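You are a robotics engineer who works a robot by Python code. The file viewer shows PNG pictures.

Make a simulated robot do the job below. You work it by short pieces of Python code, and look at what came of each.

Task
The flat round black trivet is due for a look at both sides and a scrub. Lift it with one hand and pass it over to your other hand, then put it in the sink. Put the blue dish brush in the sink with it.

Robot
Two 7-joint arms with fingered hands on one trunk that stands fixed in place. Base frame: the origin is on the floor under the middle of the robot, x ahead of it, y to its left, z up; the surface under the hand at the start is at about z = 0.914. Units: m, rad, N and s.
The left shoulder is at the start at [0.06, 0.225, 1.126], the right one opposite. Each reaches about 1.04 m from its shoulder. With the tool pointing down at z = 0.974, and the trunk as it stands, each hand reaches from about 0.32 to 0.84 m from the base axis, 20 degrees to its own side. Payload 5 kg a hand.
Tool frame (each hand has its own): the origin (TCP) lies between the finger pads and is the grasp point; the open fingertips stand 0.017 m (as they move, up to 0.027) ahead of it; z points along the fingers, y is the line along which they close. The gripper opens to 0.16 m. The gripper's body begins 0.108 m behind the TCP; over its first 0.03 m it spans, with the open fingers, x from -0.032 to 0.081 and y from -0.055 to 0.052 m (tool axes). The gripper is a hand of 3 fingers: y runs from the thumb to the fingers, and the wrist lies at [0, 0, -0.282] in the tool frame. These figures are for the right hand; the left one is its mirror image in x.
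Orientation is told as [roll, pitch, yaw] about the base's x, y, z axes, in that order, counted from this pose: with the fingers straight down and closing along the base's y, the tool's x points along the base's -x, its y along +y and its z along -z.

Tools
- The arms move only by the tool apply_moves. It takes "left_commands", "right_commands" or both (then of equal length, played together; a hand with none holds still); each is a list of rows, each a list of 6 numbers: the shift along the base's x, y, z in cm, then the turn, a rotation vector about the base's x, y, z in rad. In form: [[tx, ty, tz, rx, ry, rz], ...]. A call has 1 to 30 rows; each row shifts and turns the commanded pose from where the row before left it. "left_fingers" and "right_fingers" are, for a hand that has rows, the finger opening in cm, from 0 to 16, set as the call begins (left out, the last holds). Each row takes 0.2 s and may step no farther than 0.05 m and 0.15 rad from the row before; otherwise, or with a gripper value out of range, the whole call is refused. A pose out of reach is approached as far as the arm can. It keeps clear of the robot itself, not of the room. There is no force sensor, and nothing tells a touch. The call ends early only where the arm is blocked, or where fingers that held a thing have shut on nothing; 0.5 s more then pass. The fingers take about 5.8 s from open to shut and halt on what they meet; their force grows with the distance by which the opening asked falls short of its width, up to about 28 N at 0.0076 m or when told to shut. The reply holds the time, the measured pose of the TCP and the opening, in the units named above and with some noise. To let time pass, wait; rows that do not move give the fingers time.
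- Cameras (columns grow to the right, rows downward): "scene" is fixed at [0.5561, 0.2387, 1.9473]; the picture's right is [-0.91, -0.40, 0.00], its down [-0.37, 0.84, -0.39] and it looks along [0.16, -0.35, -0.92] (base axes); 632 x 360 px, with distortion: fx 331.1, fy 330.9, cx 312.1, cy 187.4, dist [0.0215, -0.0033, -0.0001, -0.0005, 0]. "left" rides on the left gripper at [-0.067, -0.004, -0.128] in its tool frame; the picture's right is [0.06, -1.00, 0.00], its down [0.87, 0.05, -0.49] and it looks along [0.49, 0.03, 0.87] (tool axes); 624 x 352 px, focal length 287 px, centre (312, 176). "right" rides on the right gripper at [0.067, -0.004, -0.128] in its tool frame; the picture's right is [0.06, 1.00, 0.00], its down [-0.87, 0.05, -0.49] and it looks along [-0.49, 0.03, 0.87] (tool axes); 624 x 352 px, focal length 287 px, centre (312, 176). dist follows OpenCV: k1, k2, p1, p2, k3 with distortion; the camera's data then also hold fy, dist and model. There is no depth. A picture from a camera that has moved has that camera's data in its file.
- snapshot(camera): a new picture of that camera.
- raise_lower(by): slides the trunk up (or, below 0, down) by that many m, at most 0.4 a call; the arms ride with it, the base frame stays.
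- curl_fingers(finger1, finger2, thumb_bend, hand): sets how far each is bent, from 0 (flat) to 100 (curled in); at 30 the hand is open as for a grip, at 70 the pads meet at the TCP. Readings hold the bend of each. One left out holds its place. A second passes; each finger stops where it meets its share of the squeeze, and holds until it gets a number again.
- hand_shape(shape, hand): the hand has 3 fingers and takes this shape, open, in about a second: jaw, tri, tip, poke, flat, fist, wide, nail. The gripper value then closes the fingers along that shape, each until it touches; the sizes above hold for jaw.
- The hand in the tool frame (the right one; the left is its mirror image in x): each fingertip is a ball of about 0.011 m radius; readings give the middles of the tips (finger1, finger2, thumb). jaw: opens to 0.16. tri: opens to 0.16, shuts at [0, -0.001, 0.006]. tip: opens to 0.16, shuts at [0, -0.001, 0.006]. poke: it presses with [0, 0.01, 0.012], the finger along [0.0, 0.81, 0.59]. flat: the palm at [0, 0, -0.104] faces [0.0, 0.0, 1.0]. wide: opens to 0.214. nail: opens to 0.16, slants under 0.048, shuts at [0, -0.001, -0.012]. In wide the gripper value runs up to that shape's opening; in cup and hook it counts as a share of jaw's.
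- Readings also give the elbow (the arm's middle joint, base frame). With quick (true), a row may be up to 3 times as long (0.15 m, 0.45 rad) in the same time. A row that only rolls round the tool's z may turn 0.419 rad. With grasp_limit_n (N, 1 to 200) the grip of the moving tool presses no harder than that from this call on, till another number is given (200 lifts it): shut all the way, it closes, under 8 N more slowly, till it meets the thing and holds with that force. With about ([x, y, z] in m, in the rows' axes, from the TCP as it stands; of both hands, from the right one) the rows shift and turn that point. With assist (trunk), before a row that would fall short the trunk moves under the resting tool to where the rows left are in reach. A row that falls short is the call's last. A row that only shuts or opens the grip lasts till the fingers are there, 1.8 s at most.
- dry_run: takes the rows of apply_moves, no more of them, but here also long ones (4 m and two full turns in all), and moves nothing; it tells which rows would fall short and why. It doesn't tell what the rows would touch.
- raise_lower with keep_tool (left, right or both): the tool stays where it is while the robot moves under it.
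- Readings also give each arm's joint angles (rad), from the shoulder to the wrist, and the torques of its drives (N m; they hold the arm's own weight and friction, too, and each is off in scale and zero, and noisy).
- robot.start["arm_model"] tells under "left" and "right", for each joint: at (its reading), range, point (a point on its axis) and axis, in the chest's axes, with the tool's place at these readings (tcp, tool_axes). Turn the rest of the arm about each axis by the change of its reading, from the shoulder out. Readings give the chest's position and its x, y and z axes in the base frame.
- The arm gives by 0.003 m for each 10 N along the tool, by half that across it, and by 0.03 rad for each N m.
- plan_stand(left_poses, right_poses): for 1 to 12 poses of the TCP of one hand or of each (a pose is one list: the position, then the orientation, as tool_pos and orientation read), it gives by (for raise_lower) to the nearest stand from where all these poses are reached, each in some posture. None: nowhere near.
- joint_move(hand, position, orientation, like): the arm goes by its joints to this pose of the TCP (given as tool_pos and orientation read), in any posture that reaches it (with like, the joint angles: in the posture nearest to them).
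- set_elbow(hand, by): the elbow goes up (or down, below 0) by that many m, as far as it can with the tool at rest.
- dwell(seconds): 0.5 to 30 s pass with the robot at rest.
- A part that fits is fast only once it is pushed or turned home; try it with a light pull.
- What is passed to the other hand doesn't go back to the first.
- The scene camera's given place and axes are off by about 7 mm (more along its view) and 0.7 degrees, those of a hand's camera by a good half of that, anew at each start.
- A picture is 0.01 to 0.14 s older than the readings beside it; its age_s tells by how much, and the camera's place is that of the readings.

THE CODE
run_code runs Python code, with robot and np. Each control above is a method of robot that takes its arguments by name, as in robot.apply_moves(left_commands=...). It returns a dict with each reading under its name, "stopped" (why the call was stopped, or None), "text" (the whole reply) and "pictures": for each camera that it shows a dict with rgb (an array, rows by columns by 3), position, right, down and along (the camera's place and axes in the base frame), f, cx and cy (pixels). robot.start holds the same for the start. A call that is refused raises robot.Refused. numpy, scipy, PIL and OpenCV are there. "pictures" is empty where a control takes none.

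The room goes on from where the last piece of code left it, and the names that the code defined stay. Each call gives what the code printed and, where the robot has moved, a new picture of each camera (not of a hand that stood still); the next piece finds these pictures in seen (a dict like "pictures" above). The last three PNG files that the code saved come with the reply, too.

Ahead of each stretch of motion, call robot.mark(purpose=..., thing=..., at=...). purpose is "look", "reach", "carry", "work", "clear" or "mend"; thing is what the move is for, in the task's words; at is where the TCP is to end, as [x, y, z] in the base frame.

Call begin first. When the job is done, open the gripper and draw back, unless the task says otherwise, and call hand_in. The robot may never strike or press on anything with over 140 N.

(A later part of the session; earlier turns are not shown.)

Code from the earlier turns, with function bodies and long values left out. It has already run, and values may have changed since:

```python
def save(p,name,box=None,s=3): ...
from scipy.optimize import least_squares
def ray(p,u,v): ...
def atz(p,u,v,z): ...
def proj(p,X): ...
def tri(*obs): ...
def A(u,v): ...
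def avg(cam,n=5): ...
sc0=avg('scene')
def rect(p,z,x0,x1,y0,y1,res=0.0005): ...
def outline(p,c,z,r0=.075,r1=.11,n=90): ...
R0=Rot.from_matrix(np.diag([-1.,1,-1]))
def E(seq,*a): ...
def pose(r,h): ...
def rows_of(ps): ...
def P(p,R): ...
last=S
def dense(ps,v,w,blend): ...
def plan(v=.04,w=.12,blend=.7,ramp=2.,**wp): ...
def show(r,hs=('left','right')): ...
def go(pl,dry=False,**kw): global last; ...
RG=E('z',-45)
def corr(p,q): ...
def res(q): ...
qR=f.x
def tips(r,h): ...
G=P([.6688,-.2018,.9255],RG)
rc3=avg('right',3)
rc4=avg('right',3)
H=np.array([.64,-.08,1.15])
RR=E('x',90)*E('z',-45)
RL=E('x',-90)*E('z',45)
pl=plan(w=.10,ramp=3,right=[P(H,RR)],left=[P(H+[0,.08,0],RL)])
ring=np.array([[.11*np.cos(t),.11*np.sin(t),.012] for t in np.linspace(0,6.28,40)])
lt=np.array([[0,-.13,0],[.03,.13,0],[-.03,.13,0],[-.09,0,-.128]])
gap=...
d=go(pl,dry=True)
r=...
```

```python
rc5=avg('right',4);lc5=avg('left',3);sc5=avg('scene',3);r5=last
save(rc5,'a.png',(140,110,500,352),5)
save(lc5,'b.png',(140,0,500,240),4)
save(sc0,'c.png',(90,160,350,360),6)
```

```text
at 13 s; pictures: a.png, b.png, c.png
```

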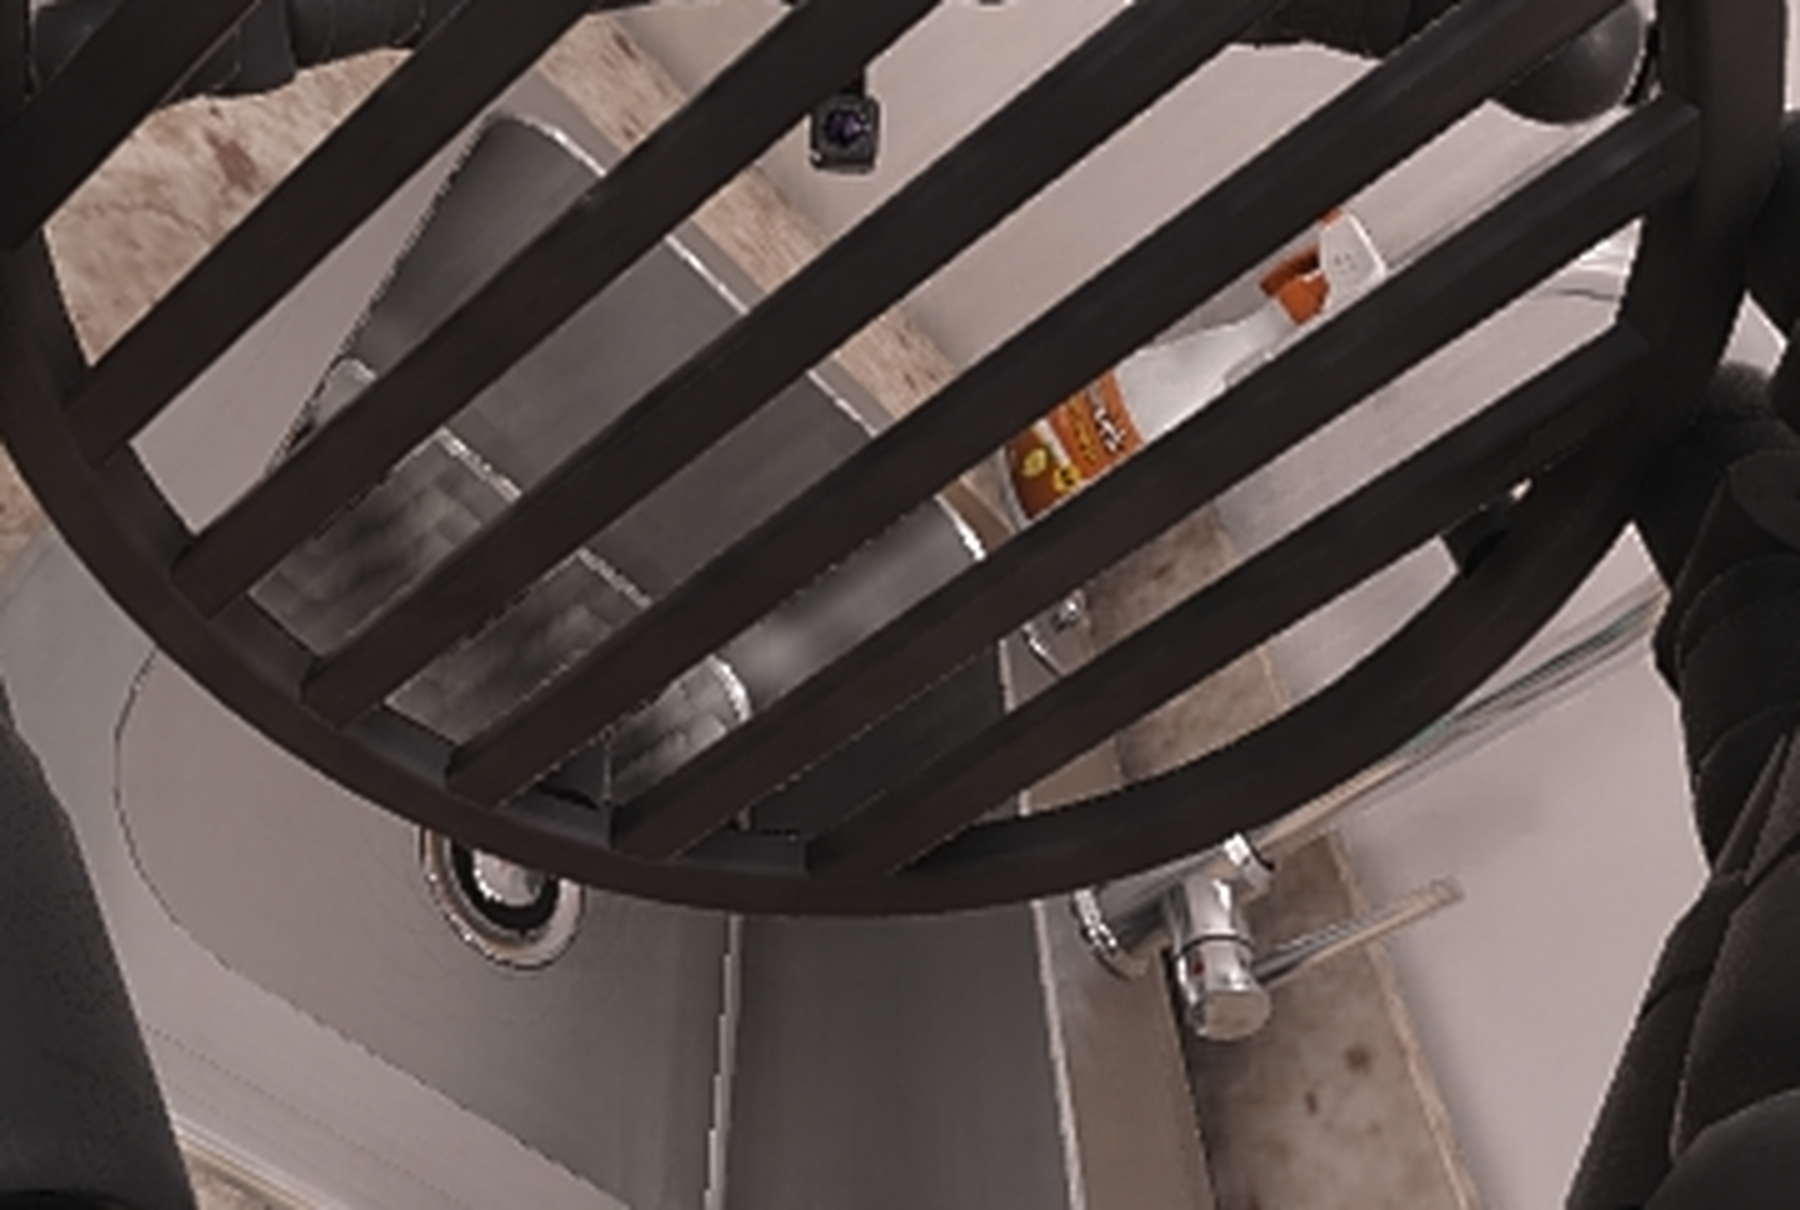

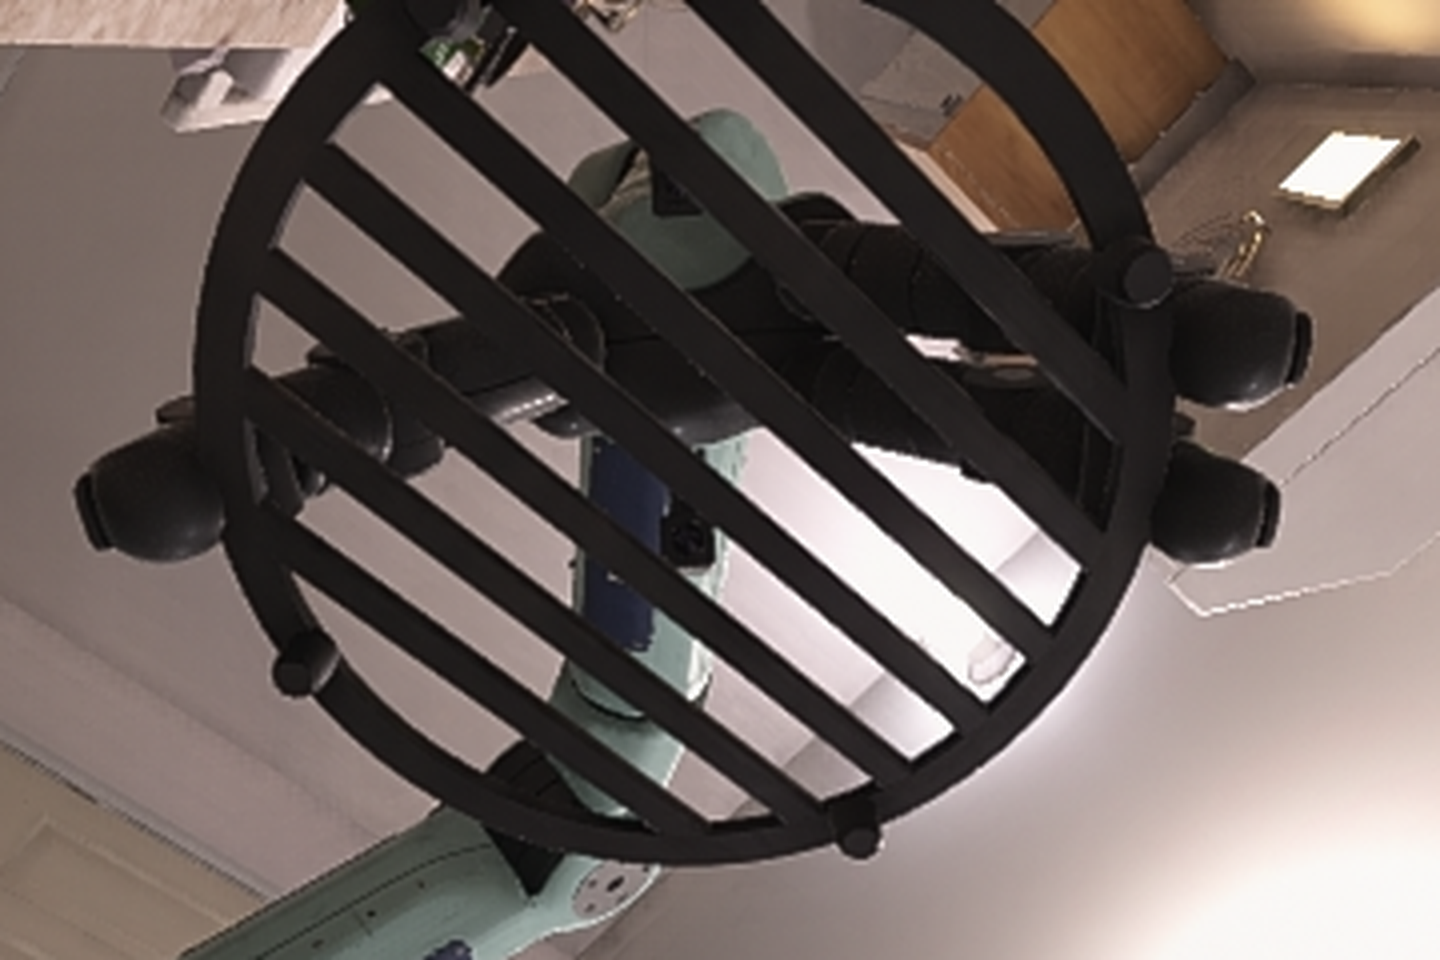

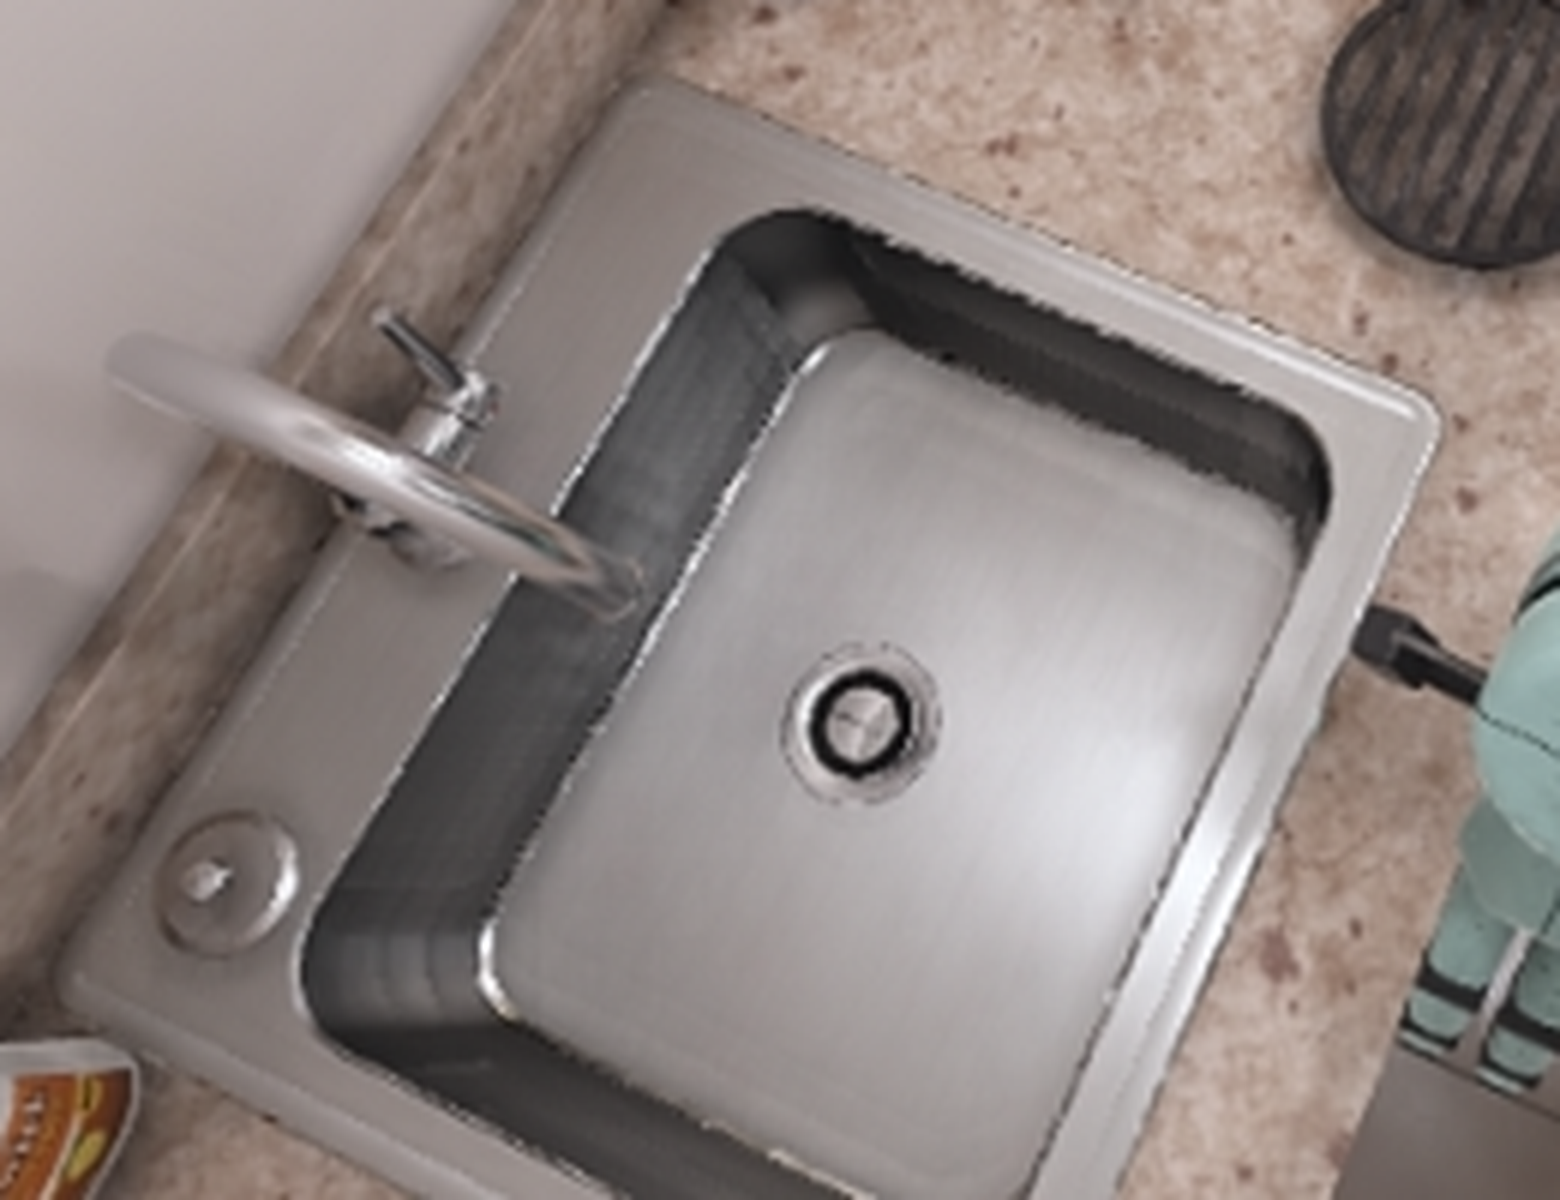

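```python
def fix(p):
    o=dict(p);o['position']=p['position']+np.array([.003,.012,0]);return o
scf=fix(sc0);c5=corr(rc5,qR)
def C(u,v): return (90+u/6,160+v/6)
def B(u,v): return (140+u/5,110+v/5)
print('drain',tri((scf,*C(861,723)),(c5,*B(503,875))))
print('lever tip',tri((scf,*C(385,318)),(c5,*B(1455,890))))
print('plug',tri((scf,*C(205,880)),(c5,*B(1070,608))))
for n,(u,v) in dict(back=(560,500),back2=(400,765),right=(1050,308),front=(1240,720),front2=(1100,1030),left=(480,1143)).items(): print(n,atz(scf,*C(u,v),.917))
for n,(u,v) in dict(back=(1060,1100),right=(450,1105),front=(400,260),left=(840,400)).items(): print(n,atz(c5,*B(u,v),.917))
for z in (1.1,1.15,1.2,1.25): 
    X=atz(scf,*C(640,600),z);print('spout',X,(proj(c5,X)-[140,110])*5)
# trivet from the left camera
def aty(p,u,v,y):
    o,d=ray(p,u,v); return o+d*(y-o[1])/d[1]
print(tips(last,'right'))
print((proj(lc5,tips(last,'right'))-[140,0])*4)
pts=np.array([aty(lc5,140+u/4,v/4,-.079) for u,v in [(195,350),(240,160),(330,35),(255,615),(450,805),(690,864),(1000,745),(1110,620),(1175,430),(1100,130),(1030,30)]])
f=least_squares(lambda q:np.hypot(pts[:,0]-q[0],pts[:,2]-q[1])-q[2],[.64,1.15,.09]);print(f.x,f.fun)
pts=np.array([aty(c5,u,v,-.085) for u,v in [(119.5,120),(498,120),(315,293),(140+200/5,110+697/5),(140+1450/5,110+712/5)]])
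f=least_squares(lambda q:np.hypot(pts[:,0]-q[0],pts[:,2]-q[1])-q[2],[.64,1.15,.09]);print(f.x,f.fun)
save(rc5,'a.png',(400,80,624,300),6)
```

```text
drain (array([0.8741, 0.2248, 0.7403]), [0.0007, 0.0007])
lever tip (array([1.077 , 0.1605, 1.0706]), [0.0006, 0.0006])
plug (array([1.0685, 0.4172, 0.9392]), [0.0018, 0.0018])
back [1.0266 0.1927 0.917 ]
back2 [1.0264 0.3378 0.917 ]
right [ 0.8406 -0.0049  0.917 ]
front [0.654 0.151 0.917]
front2 [0.6548 0.3066 0.917 ]
left [0.896  0.4639 0.917 ]
back [1.0237 0.117  0.917 ]
right [ 0.7667 -0.007   0.917 ]
front [0.6555 0.2651 0.917 ]
left [0.8967 0.4574 0.917 ]
spout [0.8896 0.226  1.1   ] [[1196.9758  440.6427]]
spout [0.8701 0.2274 1.15  ] [[1282.2074  323.8666]]
spout [0.8506 0.2289 1.2   ] [[1375.2197  196.4299]]
spout [0.8311 0.2303 1.25  ] [[1477.1292   56.8033]]
[[ 0.699  -0.0799  1.2292]
 [ 0.7202 -0.0803  1.2064]
 [ 0.5711 -0.0808  1.0792]]
[[1202.8627  505.0428]
 [1222.538   337.1212]
 [ 165.1914  486.2713]]
[0.638  1.1511 0.09  ] [-0.0005  0.0003  0.0002  0.      0.0001  0.0003 -0.0007  0.0002  0.0007 -0.0007  0.0003]
[0.6399 1.1523 0.0894] [-0.0007  0.0004 -0.0006  0.0011 -0.0002]
at 13 s; pictures: a.png
```

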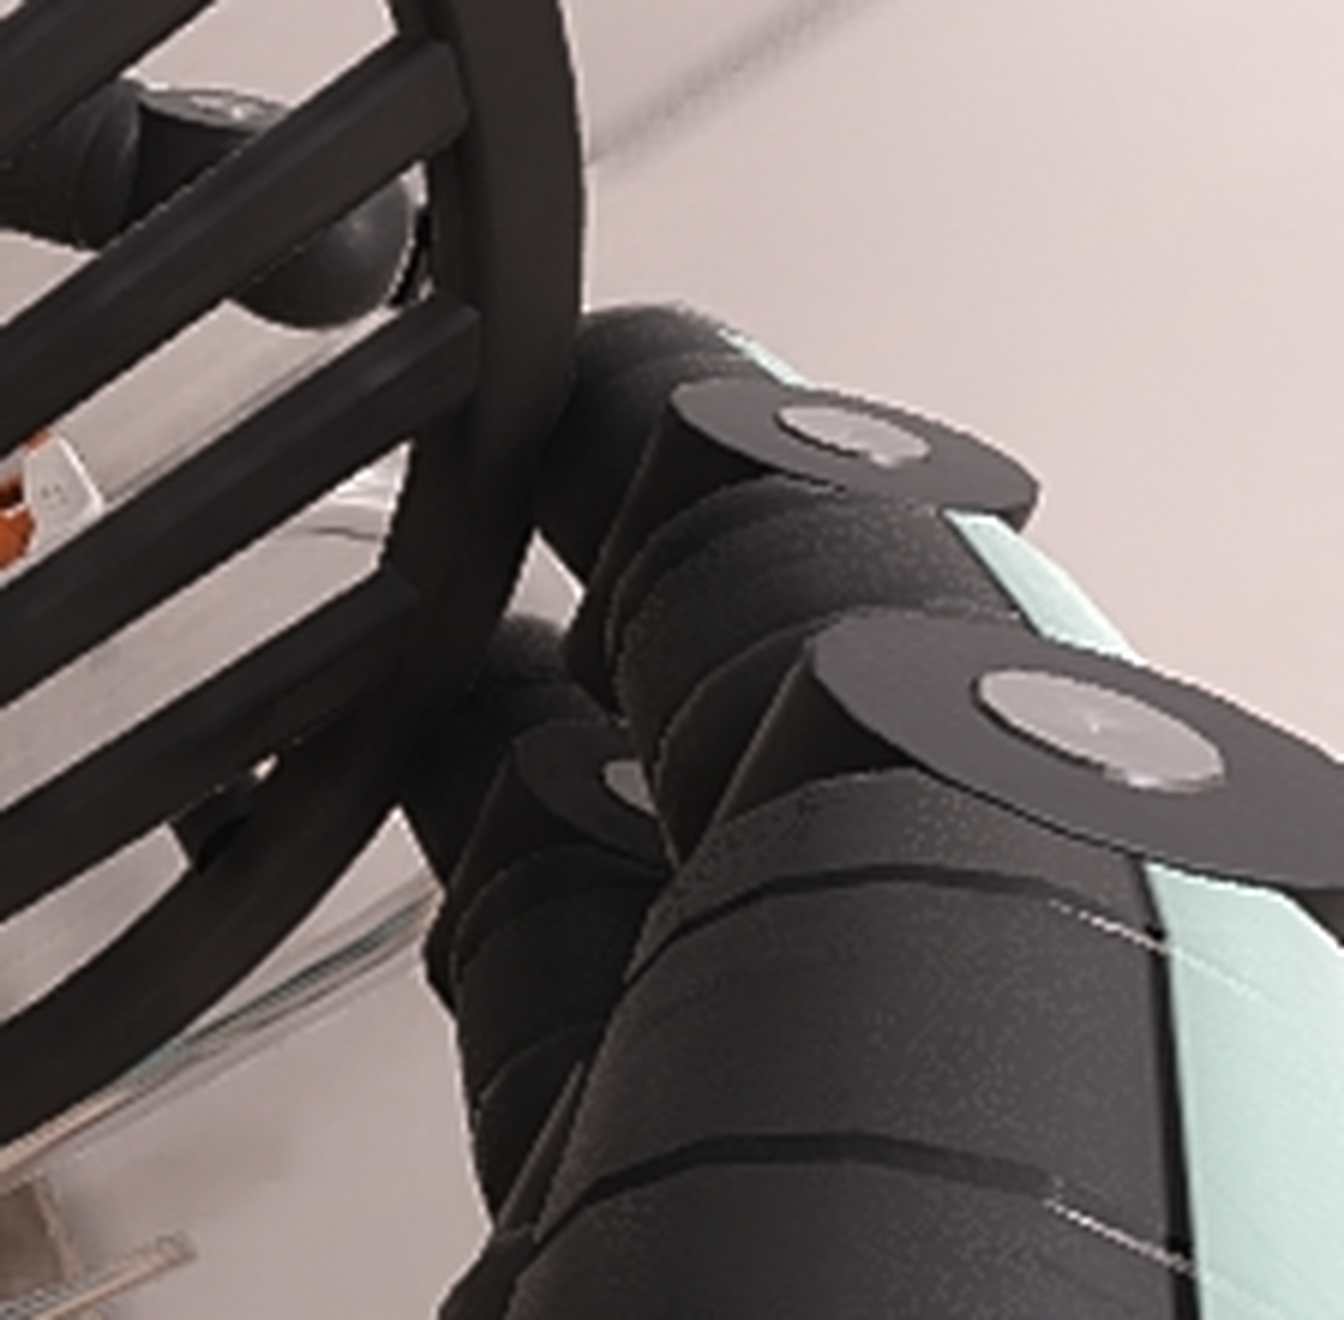

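```python
RR=E('x',90)*E('z',-90);RL=E('x',-90)
pl=plan(v=.014,w=.12,ramp=2,right=[P(H,RR)],left=[P([.6405,-.035,1.1505],RL),P([.6405,-.083,1.1505],RL)])
tr=np.array(last['right_fingertips']);tl=np.array(last['left_fingertips'])
gap=[np.linalg.norm((a[0]+(a[1]*R0).apply(tr))[:,None]-(b[0]+(b[1]*R0).apply(tl))[None],axis=2).min() for a,b in zip(pl['right'],pl['left'])]
print(np.round(gap,3))
d=go(pl,dry=True)
if min(gap)>.05 and 'every row is in reach' in d['text']:
    robot.mark(purpose='reach',thing='flat round black trivet',at=[.6405,-.083,1.1505])
    r=go(pl,left_fingers=20.5)
    rc6=avg('right',3);lc6=avg('left',3);sc6=avg('scene',3)
    save(rc6,'a.png',None,3);save(lc6,'b.png',None,3);save(sc6,'c.png',(260,110,400,250),7)
```

```text
[0.092 0.088 0.088 0.093 0.101 0.112 0.124 0.131 0.134 0.137 0.132 0.13 ]
12 rows: every row is in reach
left fingertips at the last pose, as now bent (base frame): [[0.655, -0.07, 1.032], [0.625, -0.07, 1.032], [0.64, -0.067, 1.269]]
right fingertips at the last pose, as now bent (base frame): [[0.737, -0.078, 1.165], [0.736, -0.078, 1.135], [0.54, -0.08, 1.15]]
t 16.1 stopped None chest [0.0007, -0.0005, 1.1252]
right {'tool_pos': [0.6415, -0.0815, 1.1496], 'orientation': [1.196, 1.566, -0.372], 'grip_width': 0.1764, 'bend': [24.0, 25.0, 25.0], 'fingertips': [[0.0148, 0.098, 0.0021], [-0.0146, 0.0987, 0.0016], [0.0002, -0.0978, 0.0011]], 'joint angles': [0.394, 0.759, 0.29, 1.538, 0.541, 1.628, -1.152], 'joint torques': [-10.73, -25.18, 9.23, -8.36, 2.56, 2.62, 0.03], 'elbow': [0.3435, -0.4155, 1.3401]}
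left {'tool_pos': [0.6397, -0.0826, 1.1495], 'orientation': [-1.573, -0.001, -0.003], 'grip_width': 0.2052, 'bend': [14.0, 14.0, 0.0], 'fingertips': [[-0.0144, 0.1123, -0.0075], [0.015, 0.1124, -0.0084], [-0.0001, -0.1137, -0.0114]], 'joint angles': [0.211, 0.841, 0.4, 1.606, 0.799, 1.255, 0.497], 'joint torques': [-8.65, -25.53, 8.02, -5.49, 1.15, 1.08, 0.0], 'elbow': [0.3801, 0.355, 1.3341]}
at 16 s; pictures: scene, right, left, a.png, b.png, c.png
```

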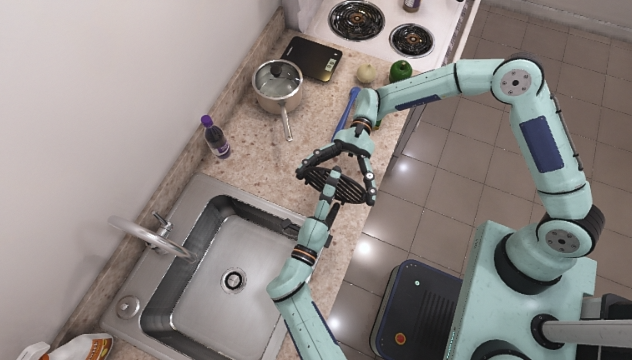

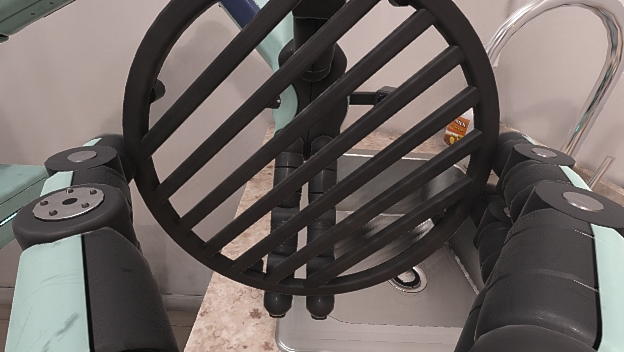

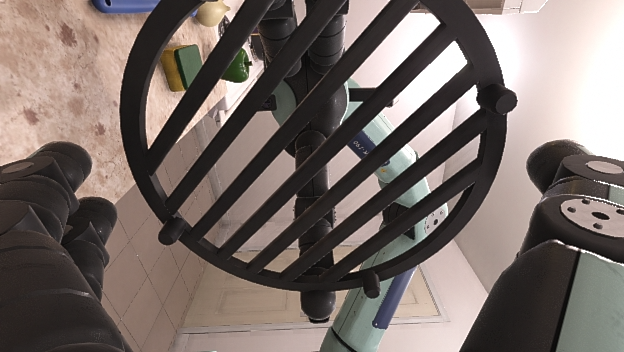

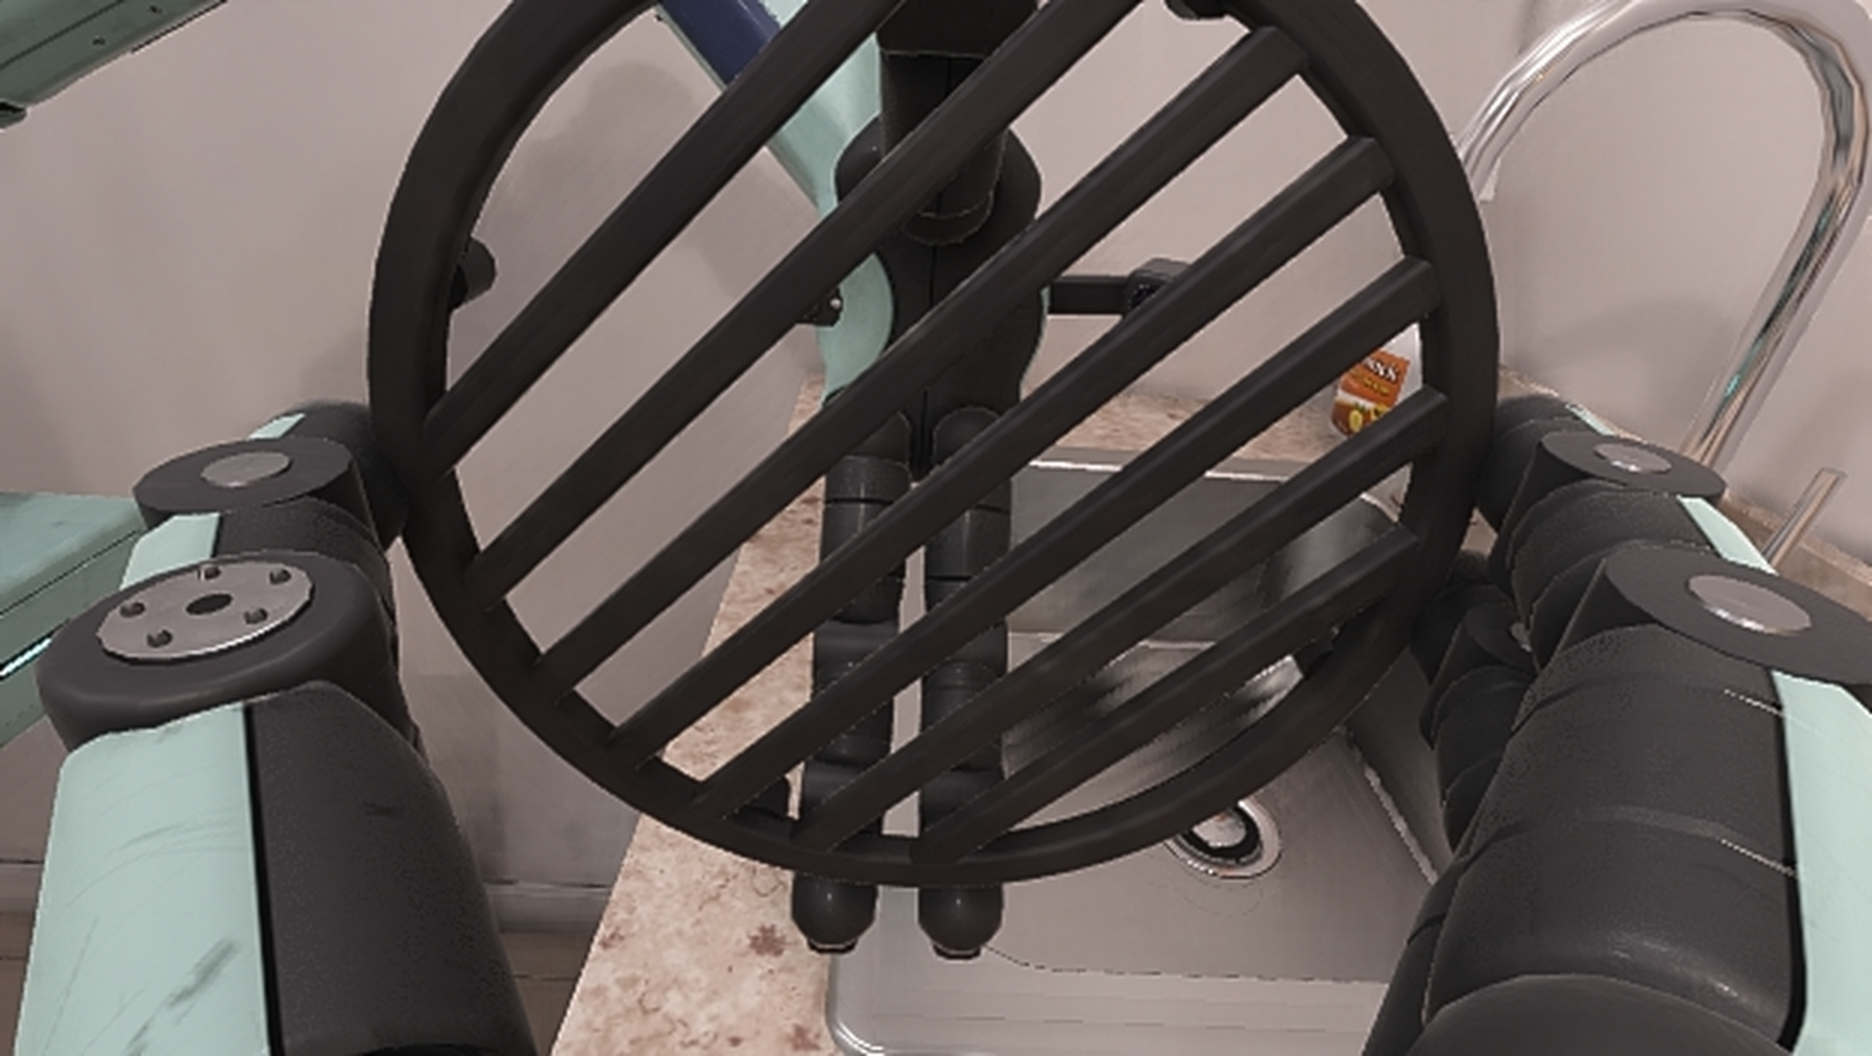

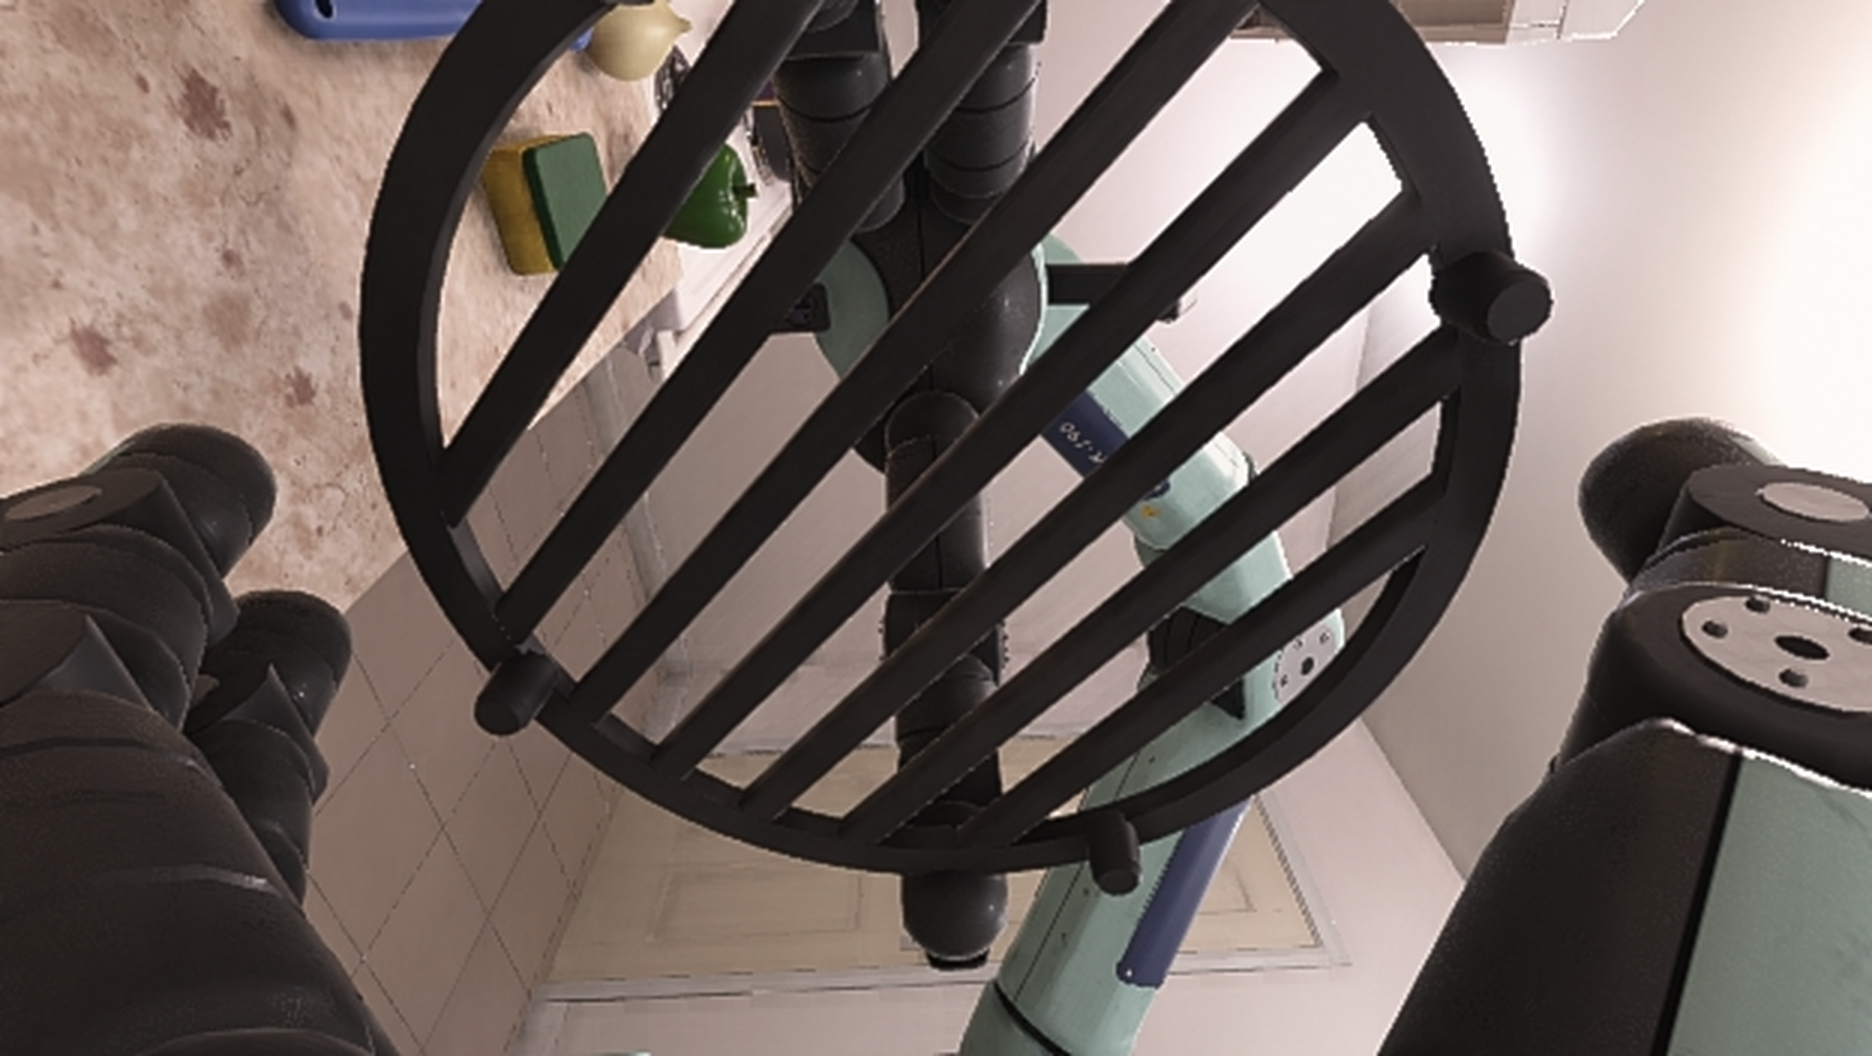

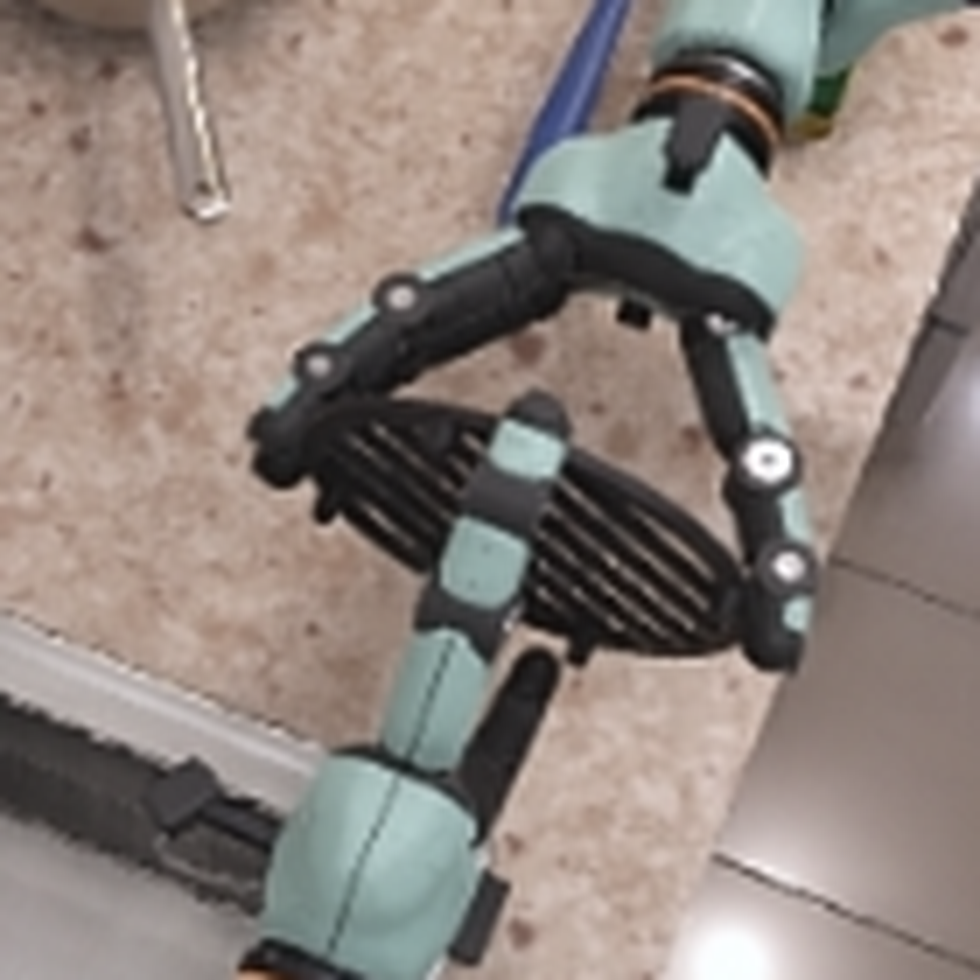

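```python
c6=corr(rc6,qR)
print('left tips',tips(last,'left'),proj(lc6,tips(last,'left'))*3)
print('left tips in right cam',proj(c6,tips(last,'left'))*3,[aty(c6,u/3,v/3,-.0745) for u,v in [(961,908),(834,903)]])
print('right thumb in left cam',tips(last,'right')[2],aty(lc6,954/3,908/3,-.0805))
for (u,v),y in zip([(197,490),(283,650),(1668,505)],(-.075,-.0745,-.071)): print(aty(lc6,u/3,v/3,y))
for y in (-.078,-.080):
  pts=np.array([aty(lc6,u/3,v/3,y) for u,v in [(360,320),(400,130),(410,545),(490,668),(700,818),(900,872),(1300,755),(1470,570),(1520,370),(1480,140),(1400,15)]])
  f=least_squares(lambda q:np.hypot(pts[:,0]-q[0],pts[:,2]-q[1])-q[2],[.64,1.15,.09]);print(f.x,f.fun)
pts=np.array([aty(c6,u/3,v/3,-.085) for u,v in [(367,340),(400,160),(500,10),(440,610),(640,808),(900,886),(1200,822),(1400,655),(1500,330),(1450,130),(1365,5)]])
f=least_squares(lambda q:np.hypot(pts[:,0]-q[0],pts[:,2]-q[1])-q[2],[.64,1.15,.09]);print(f.x,f.fun)
for u,v in [(1495,200),(1460,140),(1510,70),(1600,5),(1700,15),(1830,200),(1700,450)]: print('faucet',aty(c6,u/3,v/3,.228))
print('drain',tri((scf,*C(861,723)),(c6,1220/3,833/3)))
```

```text
left tips [[ 0.6542 -0.0754  1.0372]
 [ 0.6248 -0.0744  1.0371]
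 [ 0.6397 -0.0709  1.2632]] [[ 196.5335  481.7434]
 [ 274.787   636.8505]
 [1663.57    494.4454]]
left tips in right cam [[ 949.9768  913.5905]
 [ 828.1984  905.5591]
 [ 965.8528 -384.2985]] [array([ 0.6568, -0.0745,  1.0382]), array([ 0.6262, -0.0745,  1.0382])]
right thumb in left cam [ 0.5437 -0.0807  1.1494] [ 0.5373 -0.0805  1.1497]
[ 0.653 -0.075  1.037]
[ 0.6219 -0.0745  1.0372]
[ 0.6378 -0.071   1.2645]
[0.6417 1.1534 0.0891] [ 0.0006  0.0007 -0.     -0.0003 -0.0013  0.0005 -0.0001  0.0014 -0.0001 -0.0005 -0.001 ]
[0.6406 1.1534 0.0905] [ 0.0006  0.0008 -0.     -0.0003 -0.0013  0.0006 -0.0001  0.0014 -0.0001 -0.0005 -0.001 ]
[0.6433 1.1504 0.0905] [-0.0004  0.0005  0.0004 -0.0011 -0.      0.0012 -0.     -0.0006 -0.0005  0.0001  0.0005]
faucet [0.9137 0.228  1.1721]
faucet [0.8872 0.228  1.1969]
faucet [0.8993 0.228  1.2267]
faucet [0.9289 0.228  1.2538]
faucet [0.9745 0.228  1.253 ]
faucet [1.0757 0.228  1.1825]
faucet [1.0785 0.228  1.0506]
drain (array([0.8761, 0.2246, 0.736 ]), [0.0015, 0.0015])
at 16 s; pictures: none, as the robot has not moved
```

```python
G=P([.6428,-.0838,1.152],RL)
robot.mark(purpose='reach',thing='flat round black trivet',at=list(G[0]))
r=go({'left':[G]*8},left_fingers=15.5);show(r,['right'])
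rc7=avg('right',3);lc7=avg('left',3);sc7=avg('scene',3)
save(rc7,'a.png',None,3);save(lc7,'b.png',None,3);save(sc7,'c.png',(260,110,400,250),7)
```

```text
t 17.9 stopped None chest [0.0008, -0.0005, 1.1252]
left {'tool_pos': [0.6402, -0.0822, 1.1501], 'orientation': [-1.573, -0.001, -0.003], 'grip_width': 0.1748, 'bend': [25.0, 25.0, 25.0], 'fingertips': [[-0.0151, 0.0973, 0.0017], [0.0154, 0.0971, 0.0025], [-0.0002, -0.0988, 0.0003]], 'joint angles': [0.208, 0.843, 0.398, 1.597, 0.796, 1.257, 0.504], 'joint torques': [-9.69, -25.84, 8.95, -6.05, 1.39, 1.36, 0.06], 'elbow': [0.3794, 0.3566, 1.3332]}
t 17.9 stopped None chest [0.0008, -0.0005, 1.1252]
right {'tool_pos': [0.6417, -0.0818, 1.1496], 'orientation': [0.863, 1.567, -0.705], 'grip_width': 0.1768, 'bend': [25.0, 25.0, 25.0], 'fingertips': [[0.0148, 0.098, 0.0021], [-0.0146, 0.0987, 0.0016], [0.0002, -0.0978, 0.0011]], 'joint angles': [0.394, 0.759, 0.288, 1.538, 0.539, 1.63, -1.15], 'joint torques': [-11.0, -25.12, 9.66, -7.64, 2.36, 2.4, 0.02], 'elbow': [0.3435, -0.4155, 1.3401]}
at 18 s; pictures: scene, right, left, a.png, b.png, c.png
```

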